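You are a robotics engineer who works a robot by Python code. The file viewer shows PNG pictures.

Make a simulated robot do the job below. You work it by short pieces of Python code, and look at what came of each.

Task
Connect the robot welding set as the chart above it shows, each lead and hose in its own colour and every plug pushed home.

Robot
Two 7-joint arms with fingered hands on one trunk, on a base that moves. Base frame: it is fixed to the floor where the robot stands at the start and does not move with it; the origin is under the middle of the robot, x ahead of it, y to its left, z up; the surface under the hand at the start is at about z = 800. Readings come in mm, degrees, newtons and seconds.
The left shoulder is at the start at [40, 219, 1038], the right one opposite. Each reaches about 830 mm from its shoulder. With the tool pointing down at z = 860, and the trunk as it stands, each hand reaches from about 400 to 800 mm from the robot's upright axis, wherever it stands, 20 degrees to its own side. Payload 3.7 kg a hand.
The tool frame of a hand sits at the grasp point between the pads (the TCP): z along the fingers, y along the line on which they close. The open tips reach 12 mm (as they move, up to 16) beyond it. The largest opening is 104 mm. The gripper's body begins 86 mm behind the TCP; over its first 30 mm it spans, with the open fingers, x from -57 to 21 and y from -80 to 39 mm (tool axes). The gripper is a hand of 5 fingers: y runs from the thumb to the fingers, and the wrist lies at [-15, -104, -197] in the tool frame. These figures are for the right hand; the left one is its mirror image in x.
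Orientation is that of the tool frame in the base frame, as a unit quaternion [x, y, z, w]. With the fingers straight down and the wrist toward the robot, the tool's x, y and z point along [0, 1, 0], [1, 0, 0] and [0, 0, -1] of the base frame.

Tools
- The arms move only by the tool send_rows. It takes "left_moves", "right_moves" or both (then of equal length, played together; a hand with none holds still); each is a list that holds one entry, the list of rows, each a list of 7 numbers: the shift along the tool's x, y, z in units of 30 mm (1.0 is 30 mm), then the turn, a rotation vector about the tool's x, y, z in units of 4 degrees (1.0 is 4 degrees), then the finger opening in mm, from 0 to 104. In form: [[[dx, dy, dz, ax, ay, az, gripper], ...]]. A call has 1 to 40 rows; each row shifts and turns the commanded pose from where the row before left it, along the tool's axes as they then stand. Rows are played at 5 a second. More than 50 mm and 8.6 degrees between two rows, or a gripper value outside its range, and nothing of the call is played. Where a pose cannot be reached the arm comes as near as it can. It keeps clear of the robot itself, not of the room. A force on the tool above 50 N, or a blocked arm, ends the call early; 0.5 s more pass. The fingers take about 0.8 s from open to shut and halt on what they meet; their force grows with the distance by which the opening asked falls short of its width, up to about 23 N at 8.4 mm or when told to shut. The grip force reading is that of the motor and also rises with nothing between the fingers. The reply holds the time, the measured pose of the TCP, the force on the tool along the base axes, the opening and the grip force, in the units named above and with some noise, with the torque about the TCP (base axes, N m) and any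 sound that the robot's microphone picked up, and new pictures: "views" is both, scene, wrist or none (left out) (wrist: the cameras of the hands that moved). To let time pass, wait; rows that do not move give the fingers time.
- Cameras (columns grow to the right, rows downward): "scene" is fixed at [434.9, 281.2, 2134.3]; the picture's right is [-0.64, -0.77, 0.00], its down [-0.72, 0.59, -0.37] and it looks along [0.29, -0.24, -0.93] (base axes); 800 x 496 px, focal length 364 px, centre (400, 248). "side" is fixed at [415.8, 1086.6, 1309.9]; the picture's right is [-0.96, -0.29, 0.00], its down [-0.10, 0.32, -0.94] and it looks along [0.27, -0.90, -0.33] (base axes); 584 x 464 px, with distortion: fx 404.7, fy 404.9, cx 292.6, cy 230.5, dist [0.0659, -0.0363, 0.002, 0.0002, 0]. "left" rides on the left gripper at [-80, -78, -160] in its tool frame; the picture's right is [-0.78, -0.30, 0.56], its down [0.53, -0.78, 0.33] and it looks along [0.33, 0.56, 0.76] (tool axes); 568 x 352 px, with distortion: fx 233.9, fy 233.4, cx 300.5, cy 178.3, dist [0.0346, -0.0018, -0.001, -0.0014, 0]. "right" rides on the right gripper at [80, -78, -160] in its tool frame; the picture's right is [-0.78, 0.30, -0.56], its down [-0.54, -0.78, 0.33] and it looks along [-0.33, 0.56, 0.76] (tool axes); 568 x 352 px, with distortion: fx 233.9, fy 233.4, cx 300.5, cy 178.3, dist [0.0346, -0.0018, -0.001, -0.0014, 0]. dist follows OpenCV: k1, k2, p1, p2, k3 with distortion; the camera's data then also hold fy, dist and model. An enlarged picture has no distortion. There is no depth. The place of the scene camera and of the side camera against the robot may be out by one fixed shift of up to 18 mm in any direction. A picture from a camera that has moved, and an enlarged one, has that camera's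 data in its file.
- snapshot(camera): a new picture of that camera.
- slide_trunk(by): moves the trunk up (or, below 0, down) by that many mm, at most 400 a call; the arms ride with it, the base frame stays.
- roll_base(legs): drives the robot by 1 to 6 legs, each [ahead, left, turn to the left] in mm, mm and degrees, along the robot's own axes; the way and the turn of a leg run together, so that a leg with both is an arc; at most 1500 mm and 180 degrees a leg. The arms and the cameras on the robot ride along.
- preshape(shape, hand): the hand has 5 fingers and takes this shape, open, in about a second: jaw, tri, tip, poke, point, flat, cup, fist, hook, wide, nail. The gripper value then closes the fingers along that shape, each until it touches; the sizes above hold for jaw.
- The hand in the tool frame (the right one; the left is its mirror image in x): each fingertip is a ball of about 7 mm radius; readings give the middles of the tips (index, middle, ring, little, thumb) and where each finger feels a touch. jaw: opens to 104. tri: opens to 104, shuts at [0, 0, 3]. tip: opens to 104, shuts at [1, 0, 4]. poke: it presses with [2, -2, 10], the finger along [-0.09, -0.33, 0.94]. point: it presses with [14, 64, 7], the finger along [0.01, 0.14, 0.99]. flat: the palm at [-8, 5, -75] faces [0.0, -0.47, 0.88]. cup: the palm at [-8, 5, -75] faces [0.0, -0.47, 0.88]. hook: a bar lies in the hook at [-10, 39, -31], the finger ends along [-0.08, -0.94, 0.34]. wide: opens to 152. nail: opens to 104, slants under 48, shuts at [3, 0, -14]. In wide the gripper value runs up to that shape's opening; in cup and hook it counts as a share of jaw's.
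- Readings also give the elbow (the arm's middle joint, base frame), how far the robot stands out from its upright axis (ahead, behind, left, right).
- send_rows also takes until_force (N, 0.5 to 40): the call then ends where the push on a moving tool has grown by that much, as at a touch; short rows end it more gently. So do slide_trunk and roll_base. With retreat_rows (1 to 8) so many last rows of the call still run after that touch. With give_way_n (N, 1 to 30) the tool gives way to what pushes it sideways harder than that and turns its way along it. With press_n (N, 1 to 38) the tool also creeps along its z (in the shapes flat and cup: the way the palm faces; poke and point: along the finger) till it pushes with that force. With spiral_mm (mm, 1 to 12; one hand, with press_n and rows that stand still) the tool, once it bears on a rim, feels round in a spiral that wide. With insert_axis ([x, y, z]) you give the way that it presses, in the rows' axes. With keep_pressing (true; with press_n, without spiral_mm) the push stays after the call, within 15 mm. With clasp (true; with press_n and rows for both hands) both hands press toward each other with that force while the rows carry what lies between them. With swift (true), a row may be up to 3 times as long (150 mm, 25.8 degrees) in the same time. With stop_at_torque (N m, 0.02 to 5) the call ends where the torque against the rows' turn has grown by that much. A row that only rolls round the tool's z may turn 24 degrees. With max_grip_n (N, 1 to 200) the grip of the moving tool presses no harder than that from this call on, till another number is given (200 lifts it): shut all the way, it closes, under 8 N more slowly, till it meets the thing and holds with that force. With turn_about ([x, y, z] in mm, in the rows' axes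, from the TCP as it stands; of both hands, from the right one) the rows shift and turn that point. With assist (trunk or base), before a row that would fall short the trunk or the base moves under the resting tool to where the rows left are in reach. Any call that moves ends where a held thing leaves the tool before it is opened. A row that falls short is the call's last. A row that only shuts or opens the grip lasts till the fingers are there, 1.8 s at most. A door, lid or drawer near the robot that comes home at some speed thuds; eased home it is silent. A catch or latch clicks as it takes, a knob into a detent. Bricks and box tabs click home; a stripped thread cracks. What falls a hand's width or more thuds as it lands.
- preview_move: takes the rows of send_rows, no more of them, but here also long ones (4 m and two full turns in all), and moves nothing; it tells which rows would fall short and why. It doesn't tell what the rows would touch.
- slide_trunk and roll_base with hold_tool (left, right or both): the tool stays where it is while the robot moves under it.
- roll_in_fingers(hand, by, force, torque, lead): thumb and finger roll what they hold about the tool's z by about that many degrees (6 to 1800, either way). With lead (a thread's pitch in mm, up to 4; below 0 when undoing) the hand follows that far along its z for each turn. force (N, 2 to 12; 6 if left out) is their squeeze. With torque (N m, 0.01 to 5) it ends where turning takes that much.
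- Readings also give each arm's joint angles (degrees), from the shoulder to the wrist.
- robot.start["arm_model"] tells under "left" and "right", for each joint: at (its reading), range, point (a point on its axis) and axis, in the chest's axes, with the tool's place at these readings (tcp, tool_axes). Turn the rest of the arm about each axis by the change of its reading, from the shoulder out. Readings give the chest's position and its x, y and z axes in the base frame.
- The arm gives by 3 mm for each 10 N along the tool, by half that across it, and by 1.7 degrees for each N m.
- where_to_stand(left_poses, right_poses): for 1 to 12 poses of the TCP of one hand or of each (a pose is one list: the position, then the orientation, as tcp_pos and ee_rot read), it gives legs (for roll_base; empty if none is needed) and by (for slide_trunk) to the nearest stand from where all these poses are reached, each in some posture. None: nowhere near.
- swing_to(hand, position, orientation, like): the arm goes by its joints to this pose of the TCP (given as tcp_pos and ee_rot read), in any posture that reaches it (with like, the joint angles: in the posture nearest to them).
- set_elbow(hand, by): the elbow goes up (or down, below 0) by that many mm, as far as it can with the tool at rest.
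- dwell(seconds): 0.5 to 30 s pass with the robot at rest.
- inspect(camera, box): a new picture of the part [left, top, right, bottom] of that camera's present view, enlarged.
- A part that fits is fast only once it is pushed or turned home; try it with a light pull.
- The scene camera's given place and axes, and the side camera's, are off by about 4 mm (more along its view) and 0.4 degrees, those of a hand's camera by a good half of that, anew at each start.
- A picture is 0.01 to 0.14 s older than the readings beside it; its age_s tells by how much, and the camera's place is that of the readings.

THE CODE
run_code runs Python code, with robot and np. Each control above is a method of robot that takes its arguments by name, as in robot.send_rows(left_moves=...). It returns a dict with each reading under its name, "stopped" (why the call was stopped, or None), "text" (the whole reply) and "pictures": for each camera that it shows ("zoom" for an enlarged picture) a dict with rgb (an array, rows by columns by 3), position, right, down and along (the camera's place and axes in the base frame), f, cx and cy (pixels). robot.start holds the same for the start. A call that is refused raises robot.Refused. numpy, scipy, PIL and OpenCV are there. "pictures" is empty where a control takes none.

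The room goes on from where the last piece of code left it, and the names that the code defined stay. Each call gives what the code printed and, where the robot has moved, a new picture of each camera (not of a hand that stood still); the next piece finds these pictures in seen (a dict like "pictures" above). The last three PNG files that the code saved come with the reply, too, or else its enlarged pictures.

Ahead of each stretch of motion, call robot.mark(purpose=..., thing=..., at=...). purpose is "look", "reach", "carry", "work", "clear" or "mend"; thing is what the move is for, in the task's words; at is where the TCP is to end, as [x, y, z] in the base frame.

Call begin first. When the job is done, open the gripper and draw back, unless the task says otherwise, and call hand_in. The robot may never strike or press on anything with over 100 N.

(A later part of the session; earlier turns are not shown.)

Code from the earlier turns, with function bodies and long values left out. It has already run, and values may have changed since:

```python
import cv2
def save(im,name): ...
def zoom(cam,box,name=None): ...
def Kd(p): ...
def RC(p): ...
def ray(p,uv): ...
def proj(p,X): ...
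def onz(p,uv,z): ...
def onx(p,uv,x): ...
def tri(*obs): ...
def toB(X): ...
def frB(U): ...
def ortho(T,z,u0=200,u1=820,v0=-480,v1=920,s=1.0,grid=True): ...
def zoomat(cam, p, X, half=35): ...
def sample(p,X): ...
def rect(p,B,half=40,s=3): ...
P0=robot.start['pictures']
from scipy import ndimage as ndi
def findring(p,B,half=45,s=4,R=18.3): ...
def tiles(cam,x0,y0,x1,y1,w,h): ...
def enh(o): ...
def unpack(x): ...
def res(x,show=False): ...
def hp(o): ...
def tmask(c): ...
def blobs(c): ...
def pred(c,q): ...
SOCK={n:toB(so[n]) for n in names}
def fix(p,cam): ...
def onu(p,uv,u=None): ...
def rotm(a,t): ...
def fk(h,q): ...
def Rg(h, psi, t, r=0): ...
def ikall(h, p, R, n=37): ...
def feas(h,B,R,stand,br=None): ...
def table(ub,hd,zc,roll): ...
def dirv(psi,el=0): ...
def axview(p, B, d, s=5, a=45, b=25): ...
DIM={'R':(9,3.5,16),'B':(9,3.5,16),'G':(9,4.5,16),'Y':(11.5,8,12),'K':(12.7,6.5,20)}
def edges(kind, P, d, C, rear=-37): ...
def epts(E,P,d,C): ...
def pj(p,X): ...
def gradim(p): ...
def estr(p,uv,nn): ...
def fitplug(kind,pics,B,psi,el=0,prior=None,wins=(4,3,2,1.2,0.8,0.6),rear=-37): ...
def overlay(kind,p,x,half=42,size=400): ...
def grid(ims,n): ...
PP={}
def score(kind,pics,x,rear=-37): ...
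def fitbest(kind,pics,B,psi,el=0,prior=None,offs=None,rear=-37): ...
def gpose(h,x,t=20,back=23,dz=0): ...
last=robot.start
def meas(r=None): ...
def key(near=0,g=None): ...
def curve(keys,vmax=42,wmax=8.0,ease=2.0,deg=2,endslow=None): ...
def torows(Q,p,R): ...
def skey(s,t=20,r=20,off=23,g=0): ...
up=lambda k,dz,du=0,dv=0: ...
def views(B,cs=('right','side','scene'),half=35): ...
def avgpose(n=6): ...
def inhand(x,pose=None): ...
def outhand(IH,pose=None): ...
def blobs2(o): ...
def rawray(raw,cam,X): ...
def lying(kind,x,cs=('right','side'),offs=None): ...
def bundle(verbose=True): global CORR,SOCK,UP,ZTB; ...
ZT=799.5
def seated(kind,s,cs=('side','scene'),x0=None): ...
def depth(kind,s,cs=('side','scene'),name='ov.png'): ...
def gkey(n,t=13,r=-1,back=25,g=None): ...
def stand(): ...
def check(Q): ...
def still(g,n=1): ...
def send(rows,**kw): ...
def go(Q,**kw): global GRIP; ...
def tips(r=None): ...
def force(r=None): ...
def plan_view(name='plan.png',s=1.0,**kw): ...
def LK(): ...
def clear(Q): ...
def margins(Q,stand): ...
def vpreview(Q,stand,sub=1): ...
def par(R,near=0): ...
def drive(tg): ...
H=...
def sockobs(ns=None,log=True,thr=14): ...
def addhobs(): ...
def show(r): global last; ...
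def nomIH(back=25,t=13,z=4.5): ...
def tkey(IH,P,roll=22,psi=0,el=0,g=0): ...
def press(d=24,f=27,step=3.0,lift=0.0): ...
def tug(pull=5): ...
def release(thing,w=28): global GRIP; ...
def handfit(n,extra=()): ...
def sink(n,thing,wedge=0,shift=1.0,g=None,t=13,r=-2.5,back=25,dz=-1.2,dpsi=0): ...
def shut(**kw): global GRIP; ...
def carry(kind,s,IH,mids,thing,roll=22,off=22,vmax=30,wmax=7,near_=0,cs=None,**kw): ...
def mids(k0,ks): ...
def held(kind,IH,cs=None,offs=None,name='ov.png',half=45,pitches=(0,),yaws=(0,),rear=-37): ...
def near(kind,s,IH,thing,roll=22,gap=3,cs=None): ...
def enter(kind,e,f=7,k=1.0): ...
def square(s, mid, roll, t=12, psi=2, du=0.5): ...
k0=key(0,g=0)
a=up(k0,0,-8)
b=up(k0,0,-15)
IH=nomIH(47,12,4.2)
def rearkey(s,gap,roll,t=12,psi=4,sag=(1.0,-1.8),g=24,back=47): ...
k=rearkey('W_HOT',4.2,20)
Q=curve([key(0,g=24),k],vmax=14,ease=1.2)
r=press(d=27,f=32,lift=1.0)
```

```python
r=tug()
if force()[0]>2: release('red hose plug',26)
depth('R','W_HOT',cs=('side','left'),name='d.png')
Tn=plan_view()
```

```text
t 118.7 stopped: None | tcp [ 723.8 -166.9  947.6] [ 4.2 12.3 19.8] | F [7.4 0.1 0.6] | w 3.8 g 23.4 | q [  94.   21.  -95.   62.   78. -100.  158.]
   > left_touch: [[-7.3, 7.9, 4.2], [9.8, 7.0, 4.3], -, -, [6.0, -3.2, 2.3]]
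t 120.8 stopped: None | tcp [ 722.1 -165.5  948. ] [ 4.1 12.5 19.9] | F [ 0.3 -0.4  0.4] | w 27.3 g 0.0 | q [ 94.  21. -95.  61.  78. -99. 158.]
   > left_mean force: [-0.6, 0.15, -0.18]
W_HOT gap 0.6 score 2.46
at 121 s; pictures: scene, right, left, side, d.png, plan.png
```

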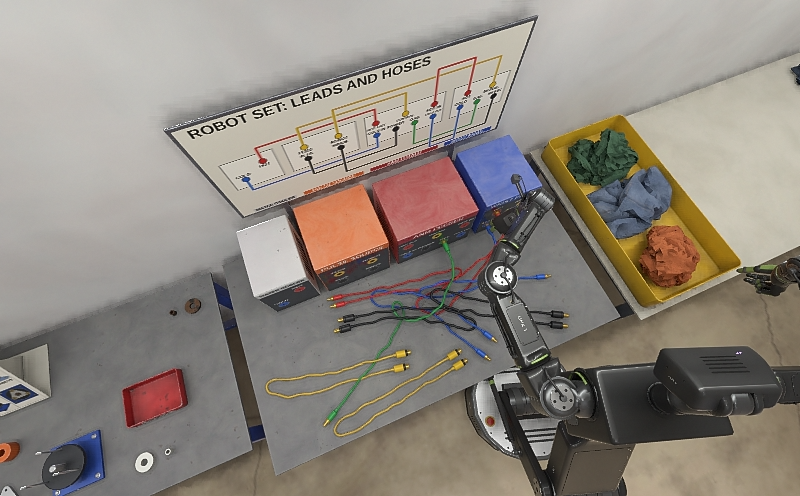

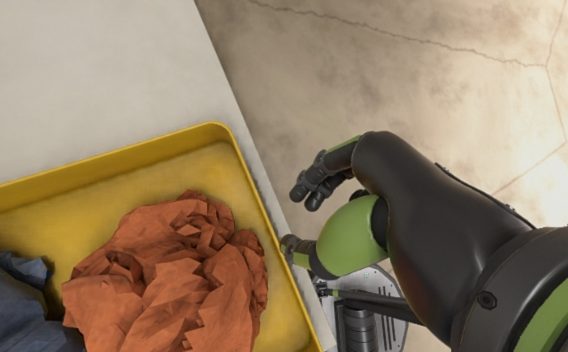

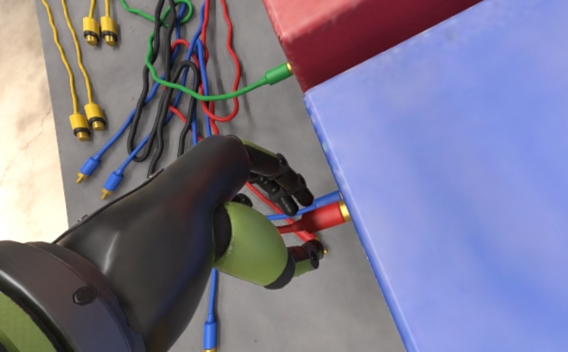

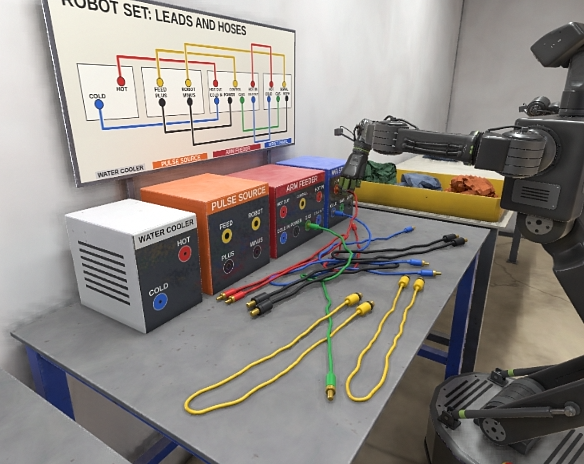

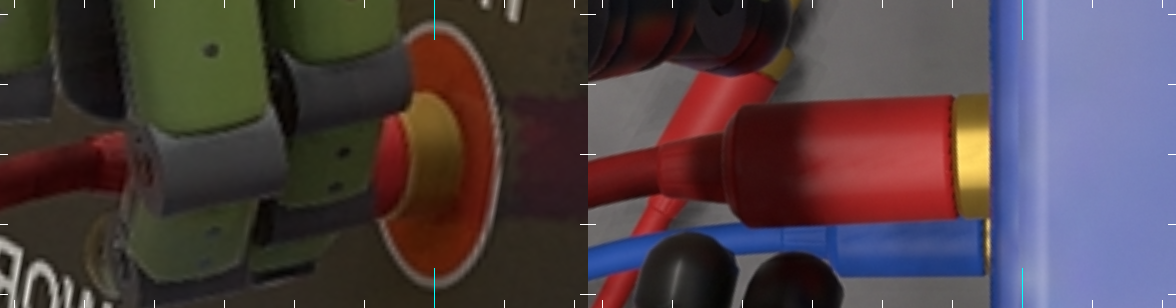

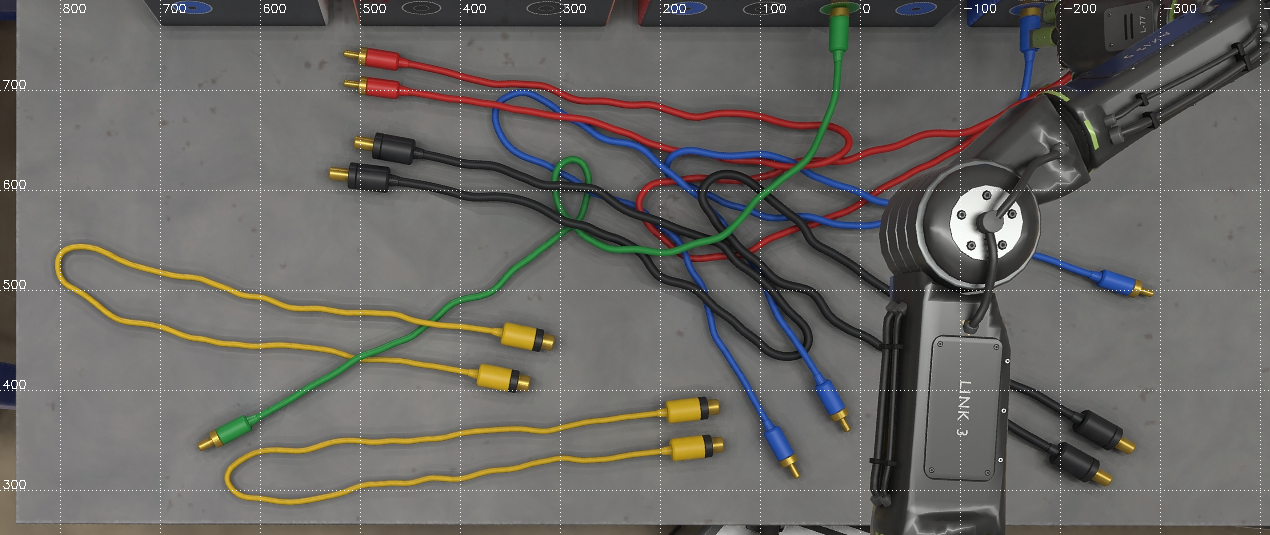

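```python
pl=fix(robot.snapshot(camera='left')['pictures']['left'],'left')
z=fix(zoom('left',[230,170,370,270],'l'),'left'); zs=fix(zoom('side',[300,165,420,260],'s'),'side')
print(toB(onz(pl,(322,250),808.5)),toB(onz(pl,(290,228),808.5)))
```

```text
[ 701.1 -200.3  808.5] [ 668.6 -157.5  808.5]
at 121 s; pictures: l.png, s.png
```

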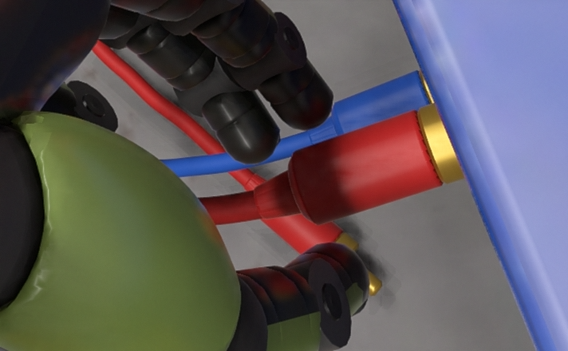

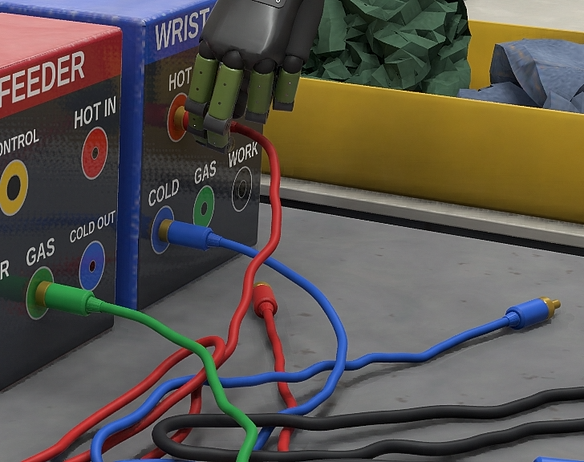

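```python
zc=fix(zoom('scene',[420,200,556,300],'c'),'scene')
zl=fix(zoom('left',[130,60,370,290],'l'),'left')
def colmask(im,c):
    h=cv2.cvtColor(im,cv2.COLOR_RGB2HSV).astype(int); Hh,Ss,Vv=h[...,0],h[...,1],h[...,2]
    return {'R':((Hh<8)|(Hh>172))&(Ss>140),'B':(Hh>103)&(Hh<118)&(Ss>150),'G':(Hh>55)&(Hh<80)&(Ss>120),'Y':(Hh>18)&(Hh<30)&(Ss>150)}[c]&(Vv>50)
def hull(c,pics,u0,u1,v0,v1,z1=960,d=2.5):
    U,V_,Z_=np.meshgrid(np.arange(u0,u1,d),np.arange(v0,v1,d),np.arange(801,z1,d),indexing='ij'); B=np.stack([U,V_,Z_],-1).reshape(-1,3); X=frB(B)
    for p in pics:
        m=ndi.binary_erosion(colmask(p['rgb'],c),iterations=1); uv=np.round(pj(p,X)).astype(int); ok=(uv[:,0]>=0)&(uv[:,0]<m.shape[1])&(uv[:,1]>=0)&(uv[:,1]<m.shape[0])
        ok[ok]=m[uv[ok,1],uv[ok,0]]; X=X[ok];B=B[ok]
    return B
def plotpts(sets,u0,u1,v0,v1,name,s=3):
    im=np.full((int((u1-u0)*s),int((v1-v0)*s),3),230,np.uint8); im2=np.full((170*s,im.shape[1],3),210,np.uint8)
    for B,col_ in sets:
        for b in B[np.argsort(B[:,2])]:
            k=0.35+0.65*min(1,(b[2]-800)/100); cv2.circle(im,(int((v1-b[1])*s),int((u1-b[0])*s)),3,tuple(int(k*a) for a in col_),-1); cv2.circle(im2,(int((v1-b[1])*s),int((965-b[2])*s)),2,col_,-1)
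    for u in range(u0//50*50+50,u1,50): im[int((u1-u)*s),::3]=0; cv2.putText(im,str(u),(2,int((u1-u)*s)-2),0,0.45,(0,0,0))
    for v in range(v0//50*50+50,v1,50): im[::3,int((v1-v)*s)]=0; im2[::3,int((v1-v)*s)]=0; cv2.putText(im,str(v),(int((v1-v)*s)+2,12),0,0.45,(0,0,0))
    for z_ in(800,850,900,950): im2[int((965-z_)*s),::3]=0; cv2.putText(im2,str(z_),(2,int((965-z_)*s)-2),0,0.45,(0,0,0))
    save(np.vstack([im,im2]),name)
plotpts([(hull('R',[zs,zc],520,755,-230,100),(255,0,0)),(hull('B',[zs,zc],520,755,-230,100,z1=880),(0,0,255))],520,760,-230,100,'h.png',s=2)
```

```text
at 121 s; pictures: c.png, l.png, h.png
```

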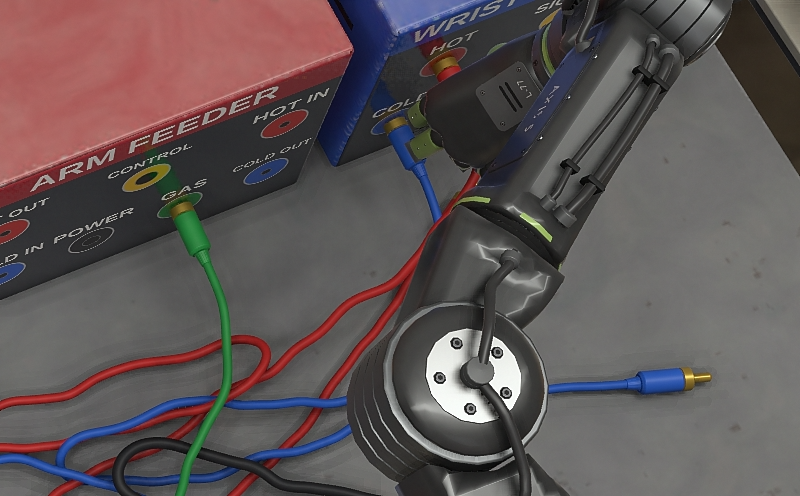

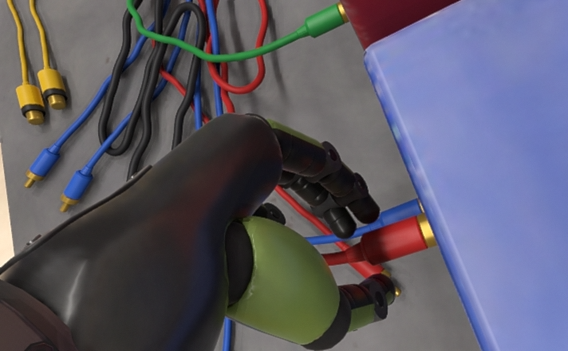

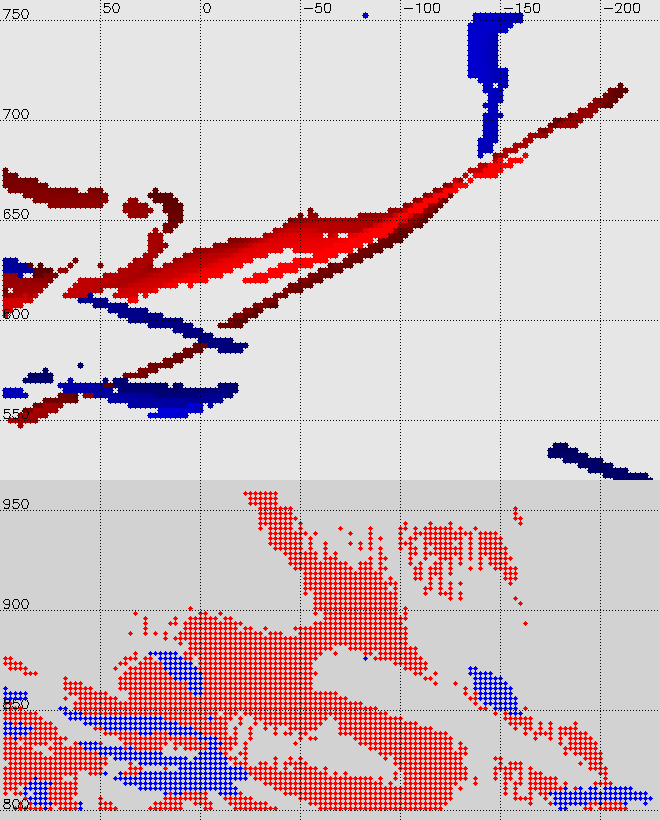

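```python
k0=key(0,g=26); hv=np.array([575,-135,835,-62,13,-2.5,20.])
a=up(k0,30,-15,8); b=np.array([625,-165,965,-25,13,14,22]); c=np.array([570,-150,900,-58,13,0,20])
Q=curve([k0,a,b,c,hv])
if check(Q):
    robot.mark(purpose='mend',thing='red hose',at=frB([650,-107,812]).tolist()); go(Q)
    pl=fix(robot.snapshot(camera='left')['pictures']['left'],'left'); TLn=[fix(p,'left') for p in tiles('left',200,60,520,300,114,70)]
    Tn=[fix(p,'scene') for p in tiles('scene',400,190,560,330,136,84)]
    kw=dict(u0=505,u1=775,v0=-255,v1=45,s=2.0)
    save(np.hstack([ortho(TLn,804,**kw),ortho(Tn,804,**kw)]),'o.png'); zs=fix(zoom('side',[300,165,420,260],'s'),'side')
```

```text
12 rows; clear (37.5, 0, 7) margin 14 [14, 15, 18, 21, 23, 25] | every row is in reach
t 123.5 stopped: None | tcp [ 570.3 -135.4  834.7] [-62.4  12.6  -2. ] | F [-0.4 -0.1 -0.2] | w 20.4 g 0.1 | q [  90.   38. -116.  120.   40.  -88.  143.]
at 124 s; pictures: scene, left, side, o.png, s.png
```

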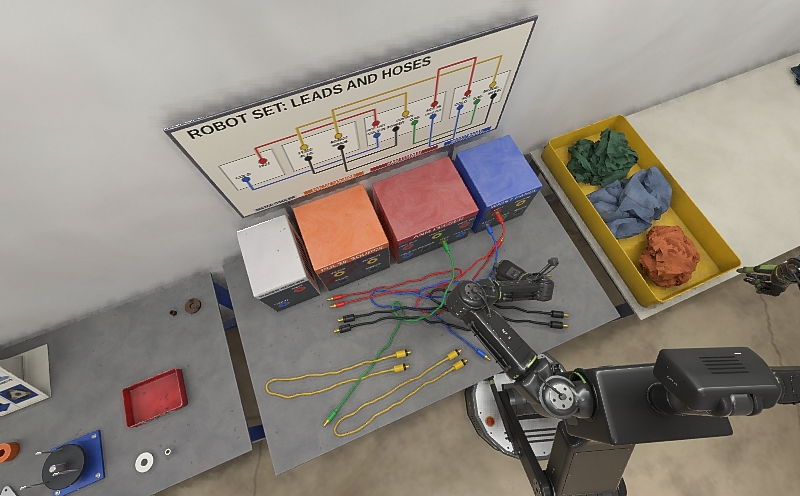

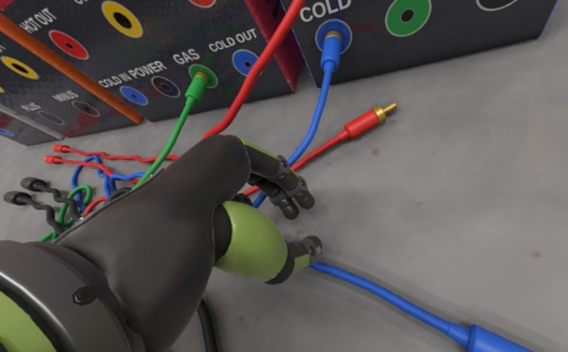

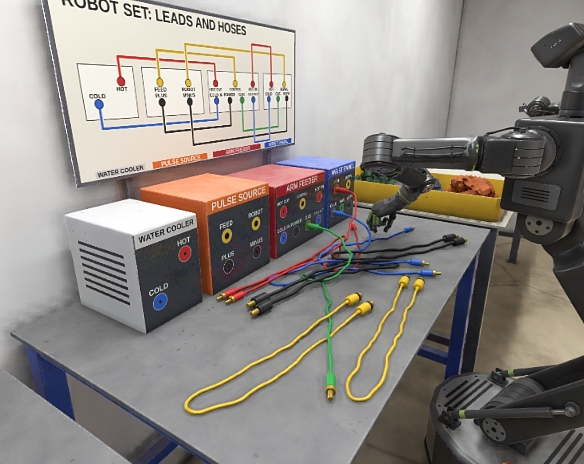

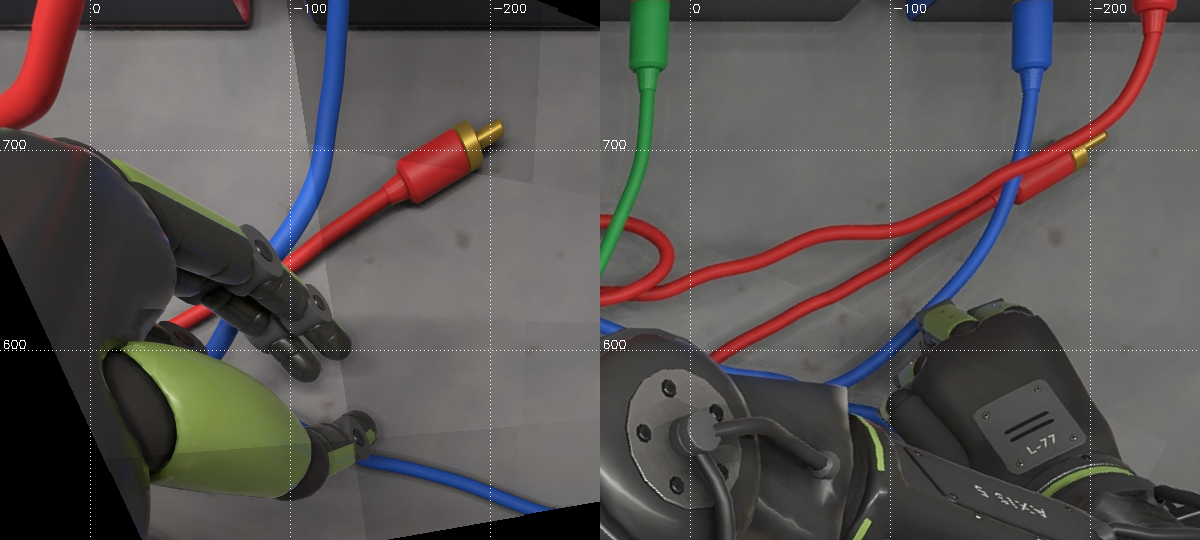

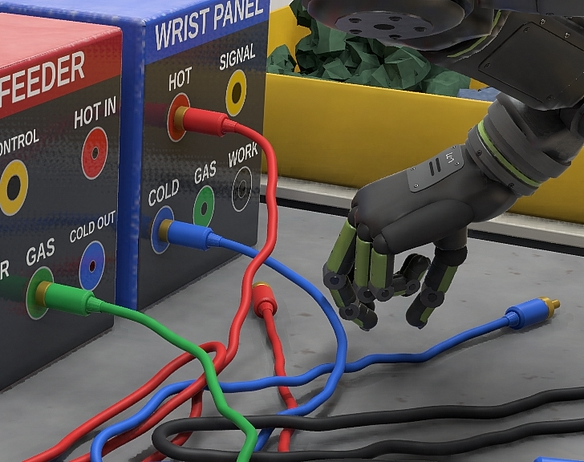

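```python
x=PP['BB1'].copy(); x[:2]=[502,-275]; x[3]=-108; V=views(x[:3]-10*dirv(x[3]),cs=('left','side','scene'),half=50)
x,q,s_=fitbest('B',[V['side'],V['scene']],x[:3],x[3],prior=lambda y:[(y[2]-ZT-9)/0.3,y[4]/2],offs=[(a,b,0) for a in(-8,0,8) for b in(-5,0,5)]); print(x,q,s_); PP['BB1']=x
save(grid([overlay('B',V[c],x,half=60) for c in V],3),'ov0.png')
g=gkey('BB1',r=-2.5,g=27); k0=key(-62); m=(k0+up(g,35))/2; m[2]=850
Q=curve([k0,m,up(g,30)])
if check(Q) and s_>2.3:
    robot.mark(purpose='reach',thing='blue hose plug',at=frB(g[:3]).tolist()); go(Q); handfit('BB1')
```

```text
[ 501.4 -276.1  808.5 -107.7    0.1] (132, 139) 2.47
8 rows; clear (154.3, 0, 7) margin 21 [24, 22, 21, 23] | every row is in reach
t 126.2 stopped: None | tcp [ 509.3 -251.5  841.6] [-107.3   13.1   -2.6] | F [-0.1 -0.3 -0.6] | w 27.1 g 0.0 | q [  92.   30. -119.  120.   30.  -64.  119.]
BB1 was [ 501.4 -276.1  808.5 -107.7    0.1] now [ 500.5 -277.6  808.5 -106.9   -1.3] (83, 87) 2.83
at 126 s; pictures: scene, left, side, ov0.png, ov.png
```

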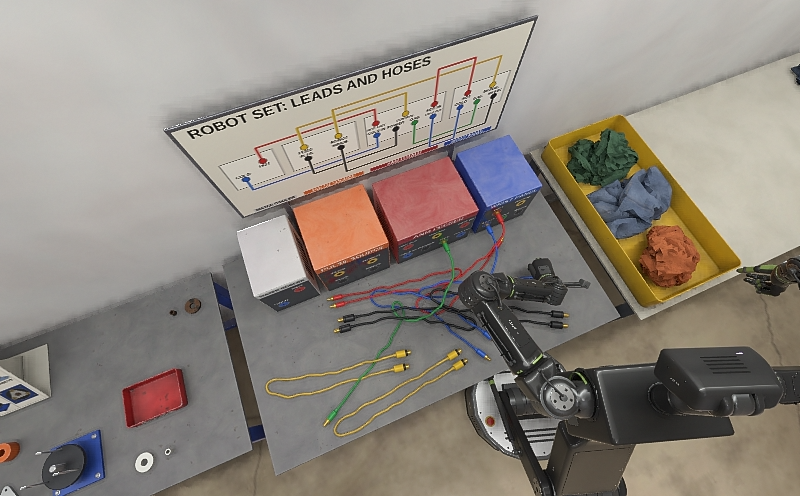

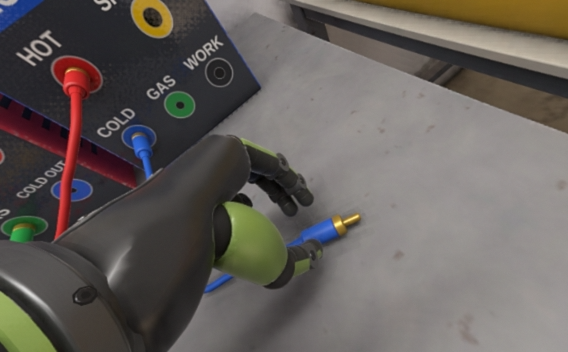

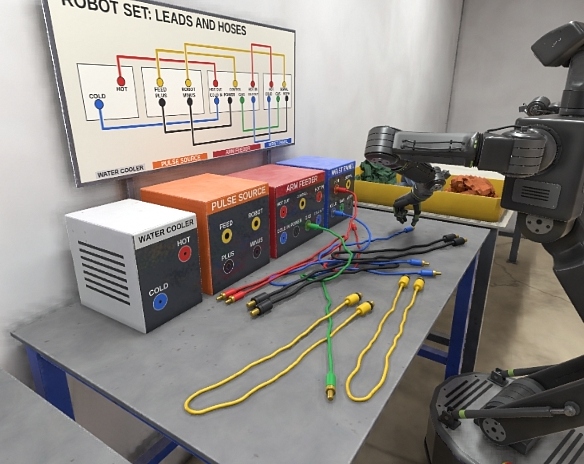

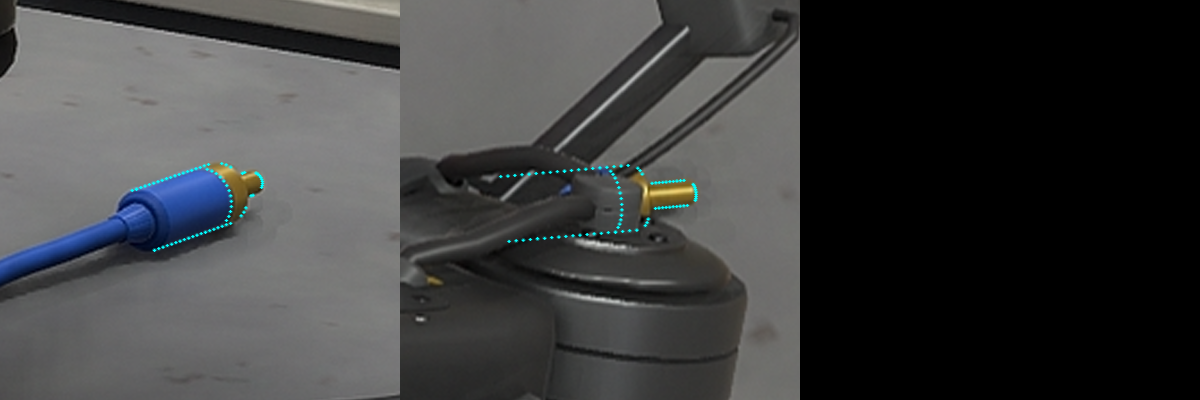

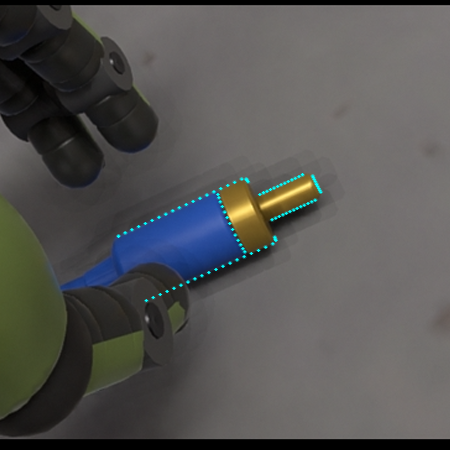

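```python
def carry(kind,s,IH,mids,thing,roll=22,off=22,vmax=30,wmax=7,near_=0,cs=None,dry=False,**kw):
    L=DIM[kind][2]; k0=key(near_,g=0); k0[2]-=0.45*max(0,force()[2]); ks=tkey(IH,SOCK[s]-[L+off,0,0],roll=roll)
    Q=curve([k0]+mids(k0,ks)+[ks],vmax=vmax,wmax=wmax); hk=up(ks,0,L+off+18); ok=check(np.vstack([Q,[hk]])); print('path clearance',clear(Q),'home clearance',clear([up(ks,0,L+off+8)]))
    if not ok or dry: return None,IH,None
    robot.mark(purpose='carry',thing=thing,at=frB(ks[:3]).tolist())
    rows=torows(Q,k0[:3],meas()[1])
    for i in range(0,len(rows),40):
        r=send(rows[i:i+40],**kw)
        if r['stopped']: break
    show(r); tips(); print('aim',ks)
    if r['stopped']: return None,IH,None
    return held(kind,IH,cs=cs,pitches=(0,-9),yaws=(0,-8,8),offs=[(0,0,0)])
k=sink('BB1','blue hose plug',g=27,t=14,back=26,shift=0.5)
if 1.5<force()[2]<10 and meas()[0][2]<815:
    shut()
    x,IH,V=held('B',inhand(PP['BB1']),cs=('left',),offs=[(0,0,0),(0,3,0),(0,-3,0)],name='ov0.png')
    def mids(k0,ks):
        a=up(k0,60,5,15); a[3]+=5; b=np.array([545,-70,885,-55,13,5,0]); c=up(ks,18,-70,8); c[3]=-20; return [a,b,c]
    x,IH,V=carry('B','COLDOUT',IH,mids,'blue hose plug',roll=16,near_=-105,vmax=32)
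```

```text
t 127.4 stopped: None | tcp [ 508.9 -252.5  812.8] [-107.5   13.7   -2.5] | F [ 0.5  1.7 10.1] | w 27.7 g 0.0 | q [  88.   30. -120.  118.   26.  -62.  120.]
   > left_touch: [-, [12.8, 18.6, 11.4], -, -, [7.0, -21.8, 10.9]]
aim [ 508.5 -252.9  809.3 -106.9   14.    -2.5   27. ]
tips z [811.6 809.6 808.7] tool [[-8.2, 20.3, 4.1], [9.4, 19.9, 1.9], [2.0, -20.4, 2.8]]
at 127 s; pictures: scene, left, side
```

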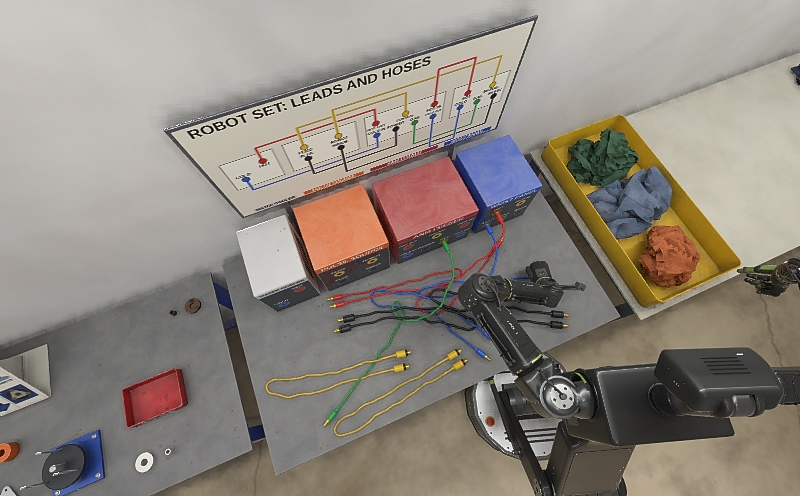

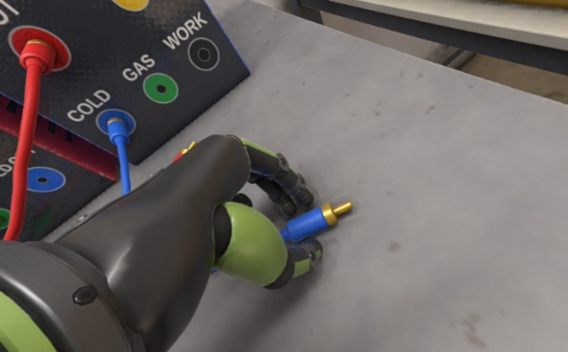

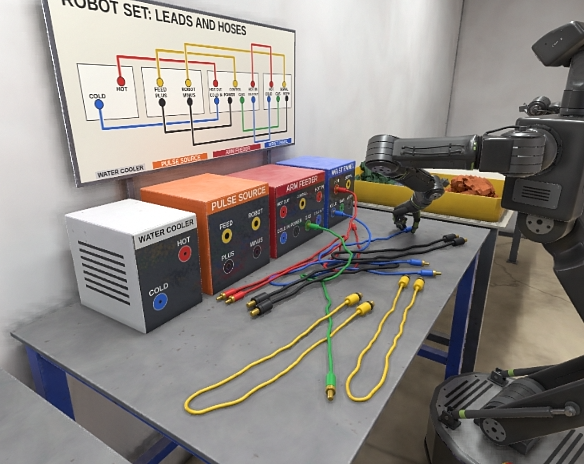

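```python
shut()
x,IH,V=held('B',inhand(PP['BB1']),cs=('left',),offs=[(0,0,0),(0,3,0),(0,-3,0)],name='ov0.png')
def mids(k0,ks):
    a=up(k0,60,5,15); a[3]+=5; b=np.array([545,-70,885,-55,13,5,0]); c=up(ks,18,-70,8); c[3]=-20; return [a,b,c]
x,IH,V=carry('B','COLDOUT',IH,mids,'blue hose plug',roll=16,near_=-105,vmax=32)
```

```text
t 128.5 stopped: None | tcp [ 508.7 -252.2  812.8] [-107.5   13.7   -2.5] | F [-0.6 -0.1  7.6] | w 14.4 g 23.1 | q [  88.   30. -120.  118.   26.  -62.  120.]
   > left_mean force: [-0.28, 1.25, 8.98]
   > left_touch: [[-8.7, 7.9, 4.6], [10.9, 9.8, 8.2], -, -, [1.7, -11.0, 6.0]]
tips z [811.8 808.1 809.2] tool [[-7.8, 12.7, 3.5], [9.2, 14.6, 3.3], [0.0, -13.4, 3.1]]
held [ 502.5 -278.3  808.7 -106.2   -1.9] (85, 86) 2.75 in hand [-25.    1.7  10.4] pitch 15.6 yaw 1.2 mid [0.  1.2 3.4]
20 rows; clear (-2.5, 19, 7) margin 14 [26, 20, 16, 14, 15, 19, 23, 20, 16, 14] | every row is in reach
path clearance (27.4, 18, 0) home clearance (7.5, 0, 7)
t 133.0 stopped: None | tcp [698.  -37.2 863.8] [-0.8 16.2 16.4] | F [-1.2 -1.4  0.5] | w 11.3 g 22.3 | q [  90.   43. -106.   87.   70.  -88.  162.]
   > left_touch: [[-9.3, 7.8, 4.2], [9.2, 8.0, 3.1], -, -, [-0.6, -8.7, 2.4]]
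tips z [860.4 855.8 864.7] tool [[-8.7, 12.0, 2.6], [9.5, 11.7, 2.3], [0.3, -12.6, 2.8]]
aim [699.4 -38.1 862.9  -1.2  16.   16.    0. ]
held [724.4 -38.  860.4   2.2   5.6] (180, 200) 2.14 in hand [-24.4   0.5  10.6] pitch 10.0 yaw 1.3 mid [ 0.  -0.   6.3]
at 133 s; pictures: scene, left, side, ov0.png, ov.png
```

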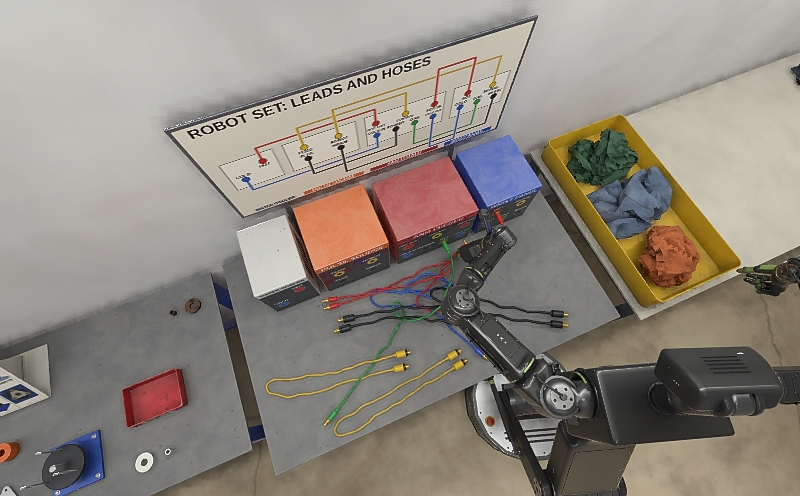

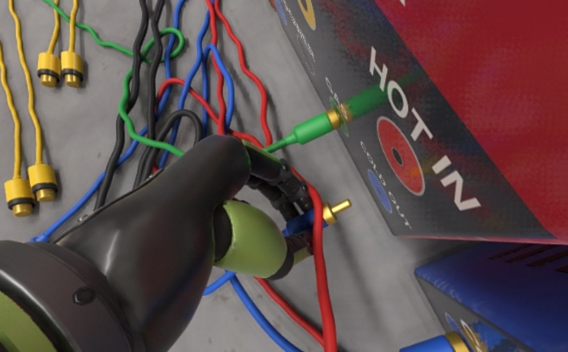

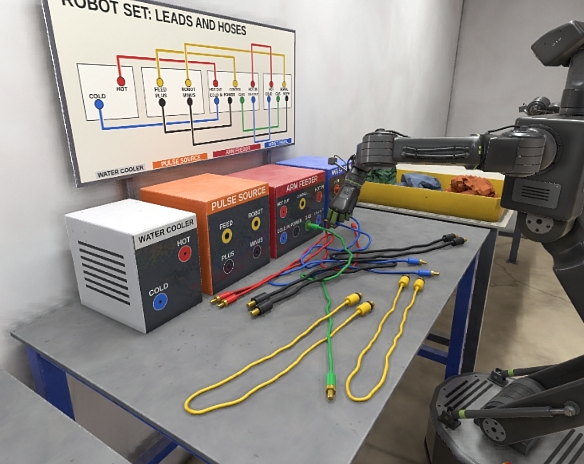

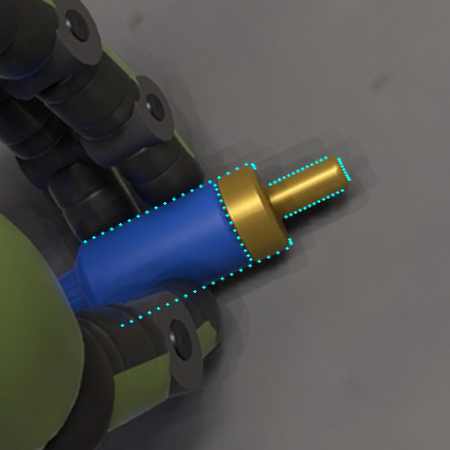

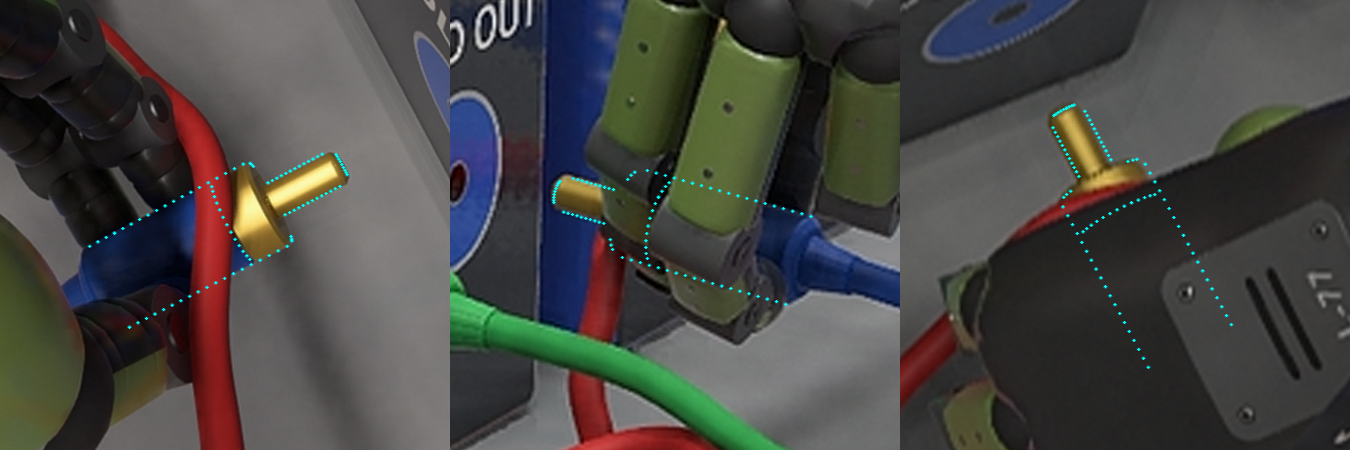

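```python
x,IH,e=near('B','COLDOUT',IH,'blue hose plug into feeder COLD OUT',roll=17)
```

```text
aim [719.5 -36.  865.4  -1.3  10.4  17.    0. ] clearance in (15.0, 0, 0) home (2.2, 0, 7)
t 134.3 stopped: None | tcp [720.9 -37.5 863.5] [-1.2 10.4 17. ] | F [-3.  -1.8  1.5] | w 11.3 g 23.4 | q [  90.   39. -104.   75.   75.  -88.  150.]
   > left_touch: [[-8.5, 7.3, 3.9], [9.3, 8.3, 3.2], -, -, [0.0, -9.0, 2.9]]
tips z [859.  856.3 864.5] tool [[-8.7, 12.0, 2.6], [9.5, 11.7, 2.3], [0.3, -12.6, 2.8]]
held [744.2 -38.2 859.7   1.    1.6] (127, 139) 1.45 in hand [-22.3   1.    7.8] pitch 8.2 yaw 1.6 mid [0.  0.4 4.6]
tip - socket [-4.1  0.   0.7]
at 135 s; pictures: scene, left, side, ov.png
```

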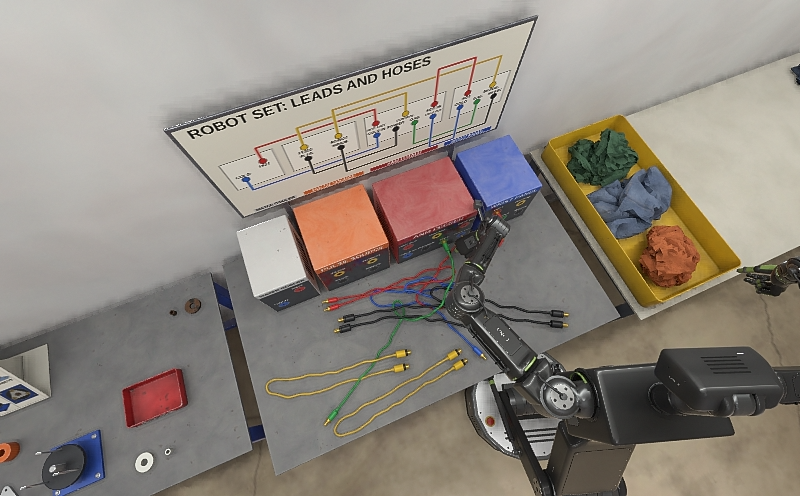

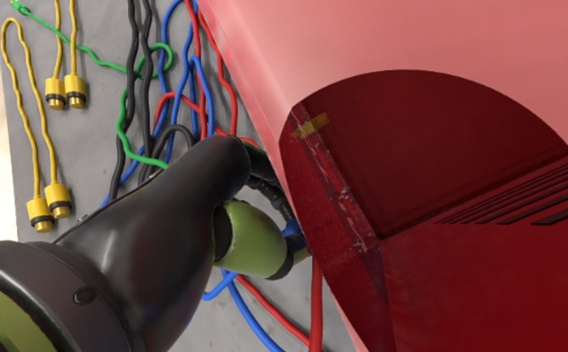

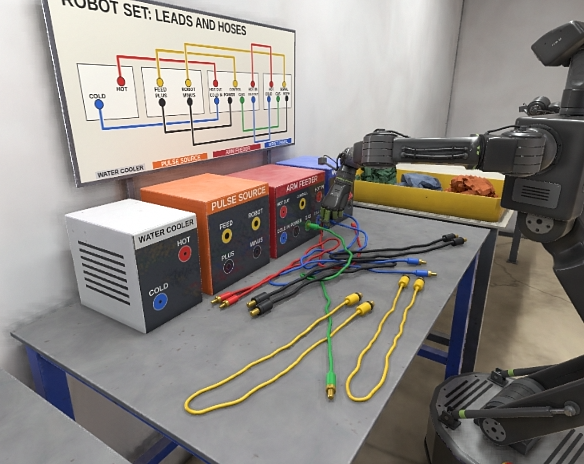

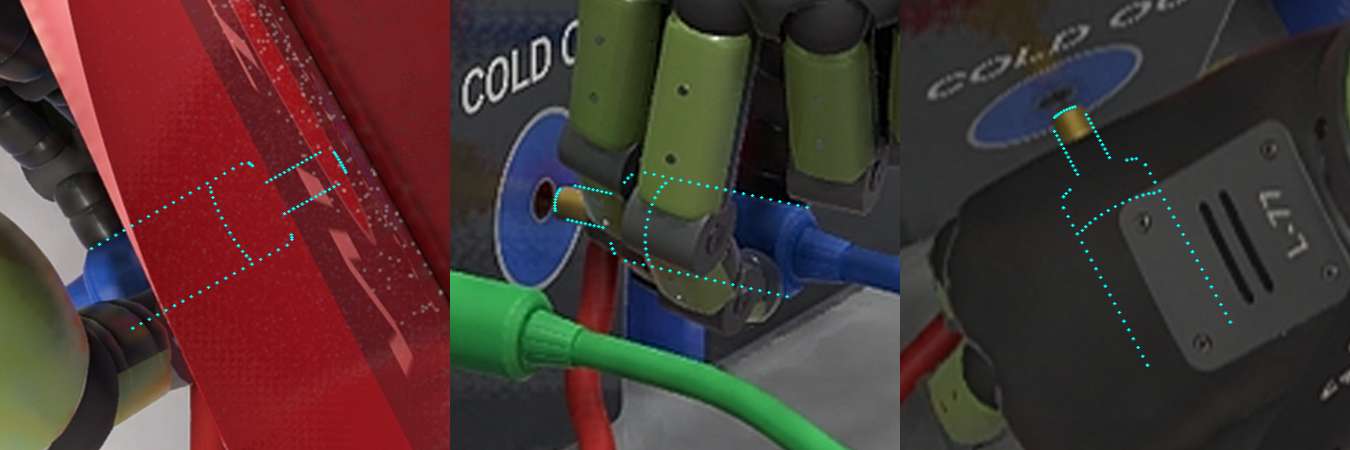

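```python
p,R=meas(); c=p+R@[-80,-78,-160]; print('lens',c, last['left_ft_torque'])
z=zoomat('side',fix(P0['side'],'side'),frB(p+R@[-60,-80,-150]),45); save(z['rgb'],'cam.png')
z=zoomat('scene',fix(P0['scene'],'scene'),frB(p+R@[-60,-80,-150]),45); save(z['rgb'],'cam2.png')
pl=robot.snapshot(camera='left')['pictures']['left']; print(toB(fix(pl,'left')['position']))
```

```text
lens [ 770.3  -63.  1050.6] [0.03, -0.03, -0.01]
[ 770.2  -61.3 1045.8]
at 135 s; pictures: cam.png, cam2.png
```

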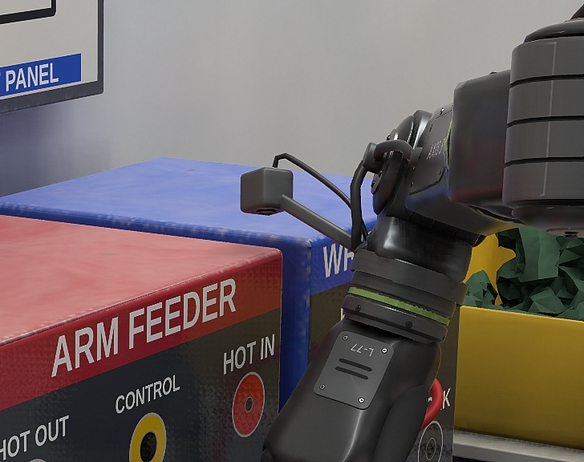

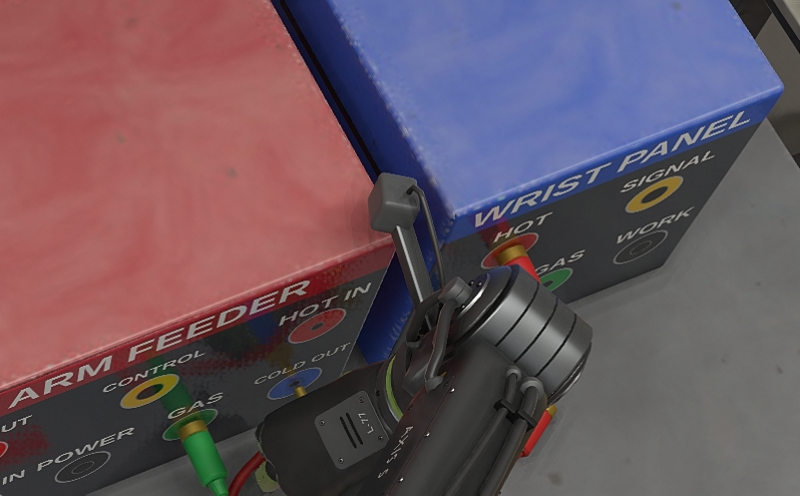

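```python
r=enter('B',e,f=9); depth('B','COLDOUT')
```

```text
t 136.8 stopped: stopped in row 9 (left hand): the force on the tool changed by as much as was asked; the commanded pose now lies on the row's line, as far along as the tool got | tcp [733.  -37.4 864. ] [-1.1  9.9 16.6] | F [-4.1 -1.8  1.1] | w 11.2 g 23.4 | q [  89.   37. -103.   70.   75.  -88.  147.]
   > left_touch: [[-8.5, 7.7, 3.6], [9.0, 7.9, 2.5], -, -, [-0.5, -9.0, 2.5]]
tips z [859.6 856.9 864.9] tool [[-8.7, 12.0, 2.6], [9.5, 11.7, 2.3], [0.3, -12.6, 2.8]]
went [12.   0.2  0.5]
COLDOUT gap 0.8 score 1.46
at 137 s; pictures: scene, left, side, ov.png
```

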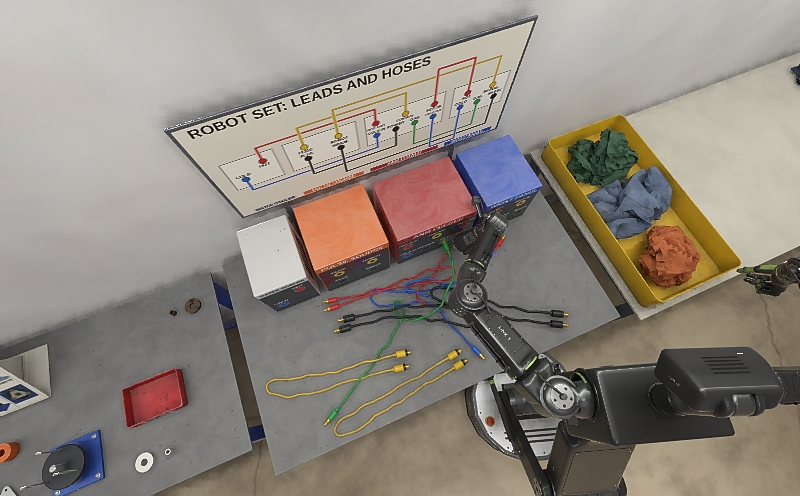

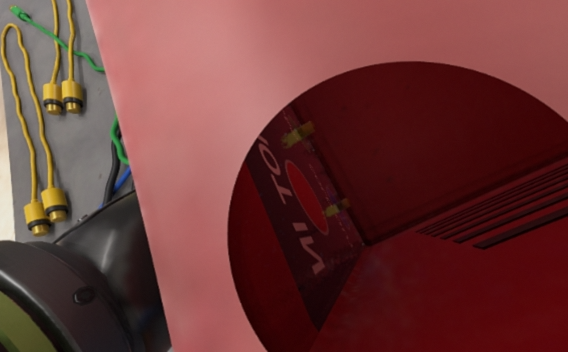

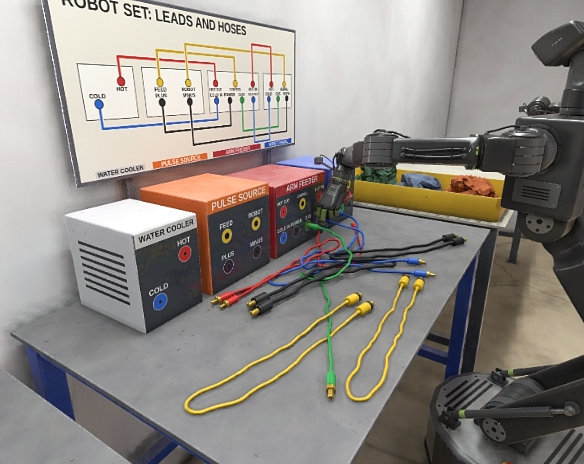

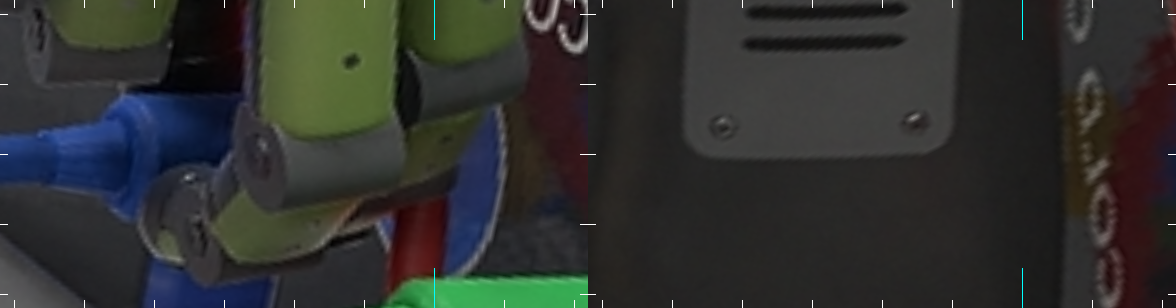

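```python
r=press(d=18,f=18); print(r['left_ft_torque']); depth('B','COLDOUT')
```

```text
t 138.4 stopped: None | tcp [743.2 -36.7 864.3] [-0.8  9.3 16.5] | F [-22.3  -0.6   1.5] | w 11.1 g 22.9 | q [  88.   35. -103.   65.   75.  -88.  144.]
   > left_touch: [[-8.7, 8.2, 2.9], [9.0, 8.1, 3.1], -, -, [3.2, -9.2, 3.1]]
   > heard: snap
tips z [859.  857.3 864.9] tool [[-7.7, 12.1, 3.2], [9.5, 11.7, 2.3], [4.3, -13.4, 2.7]]
[0.08, -0.02, 0.15]
COLDOUT gap 14.8 score 1.24
at 138 s; pictures: scene, left, side, ov.png
```

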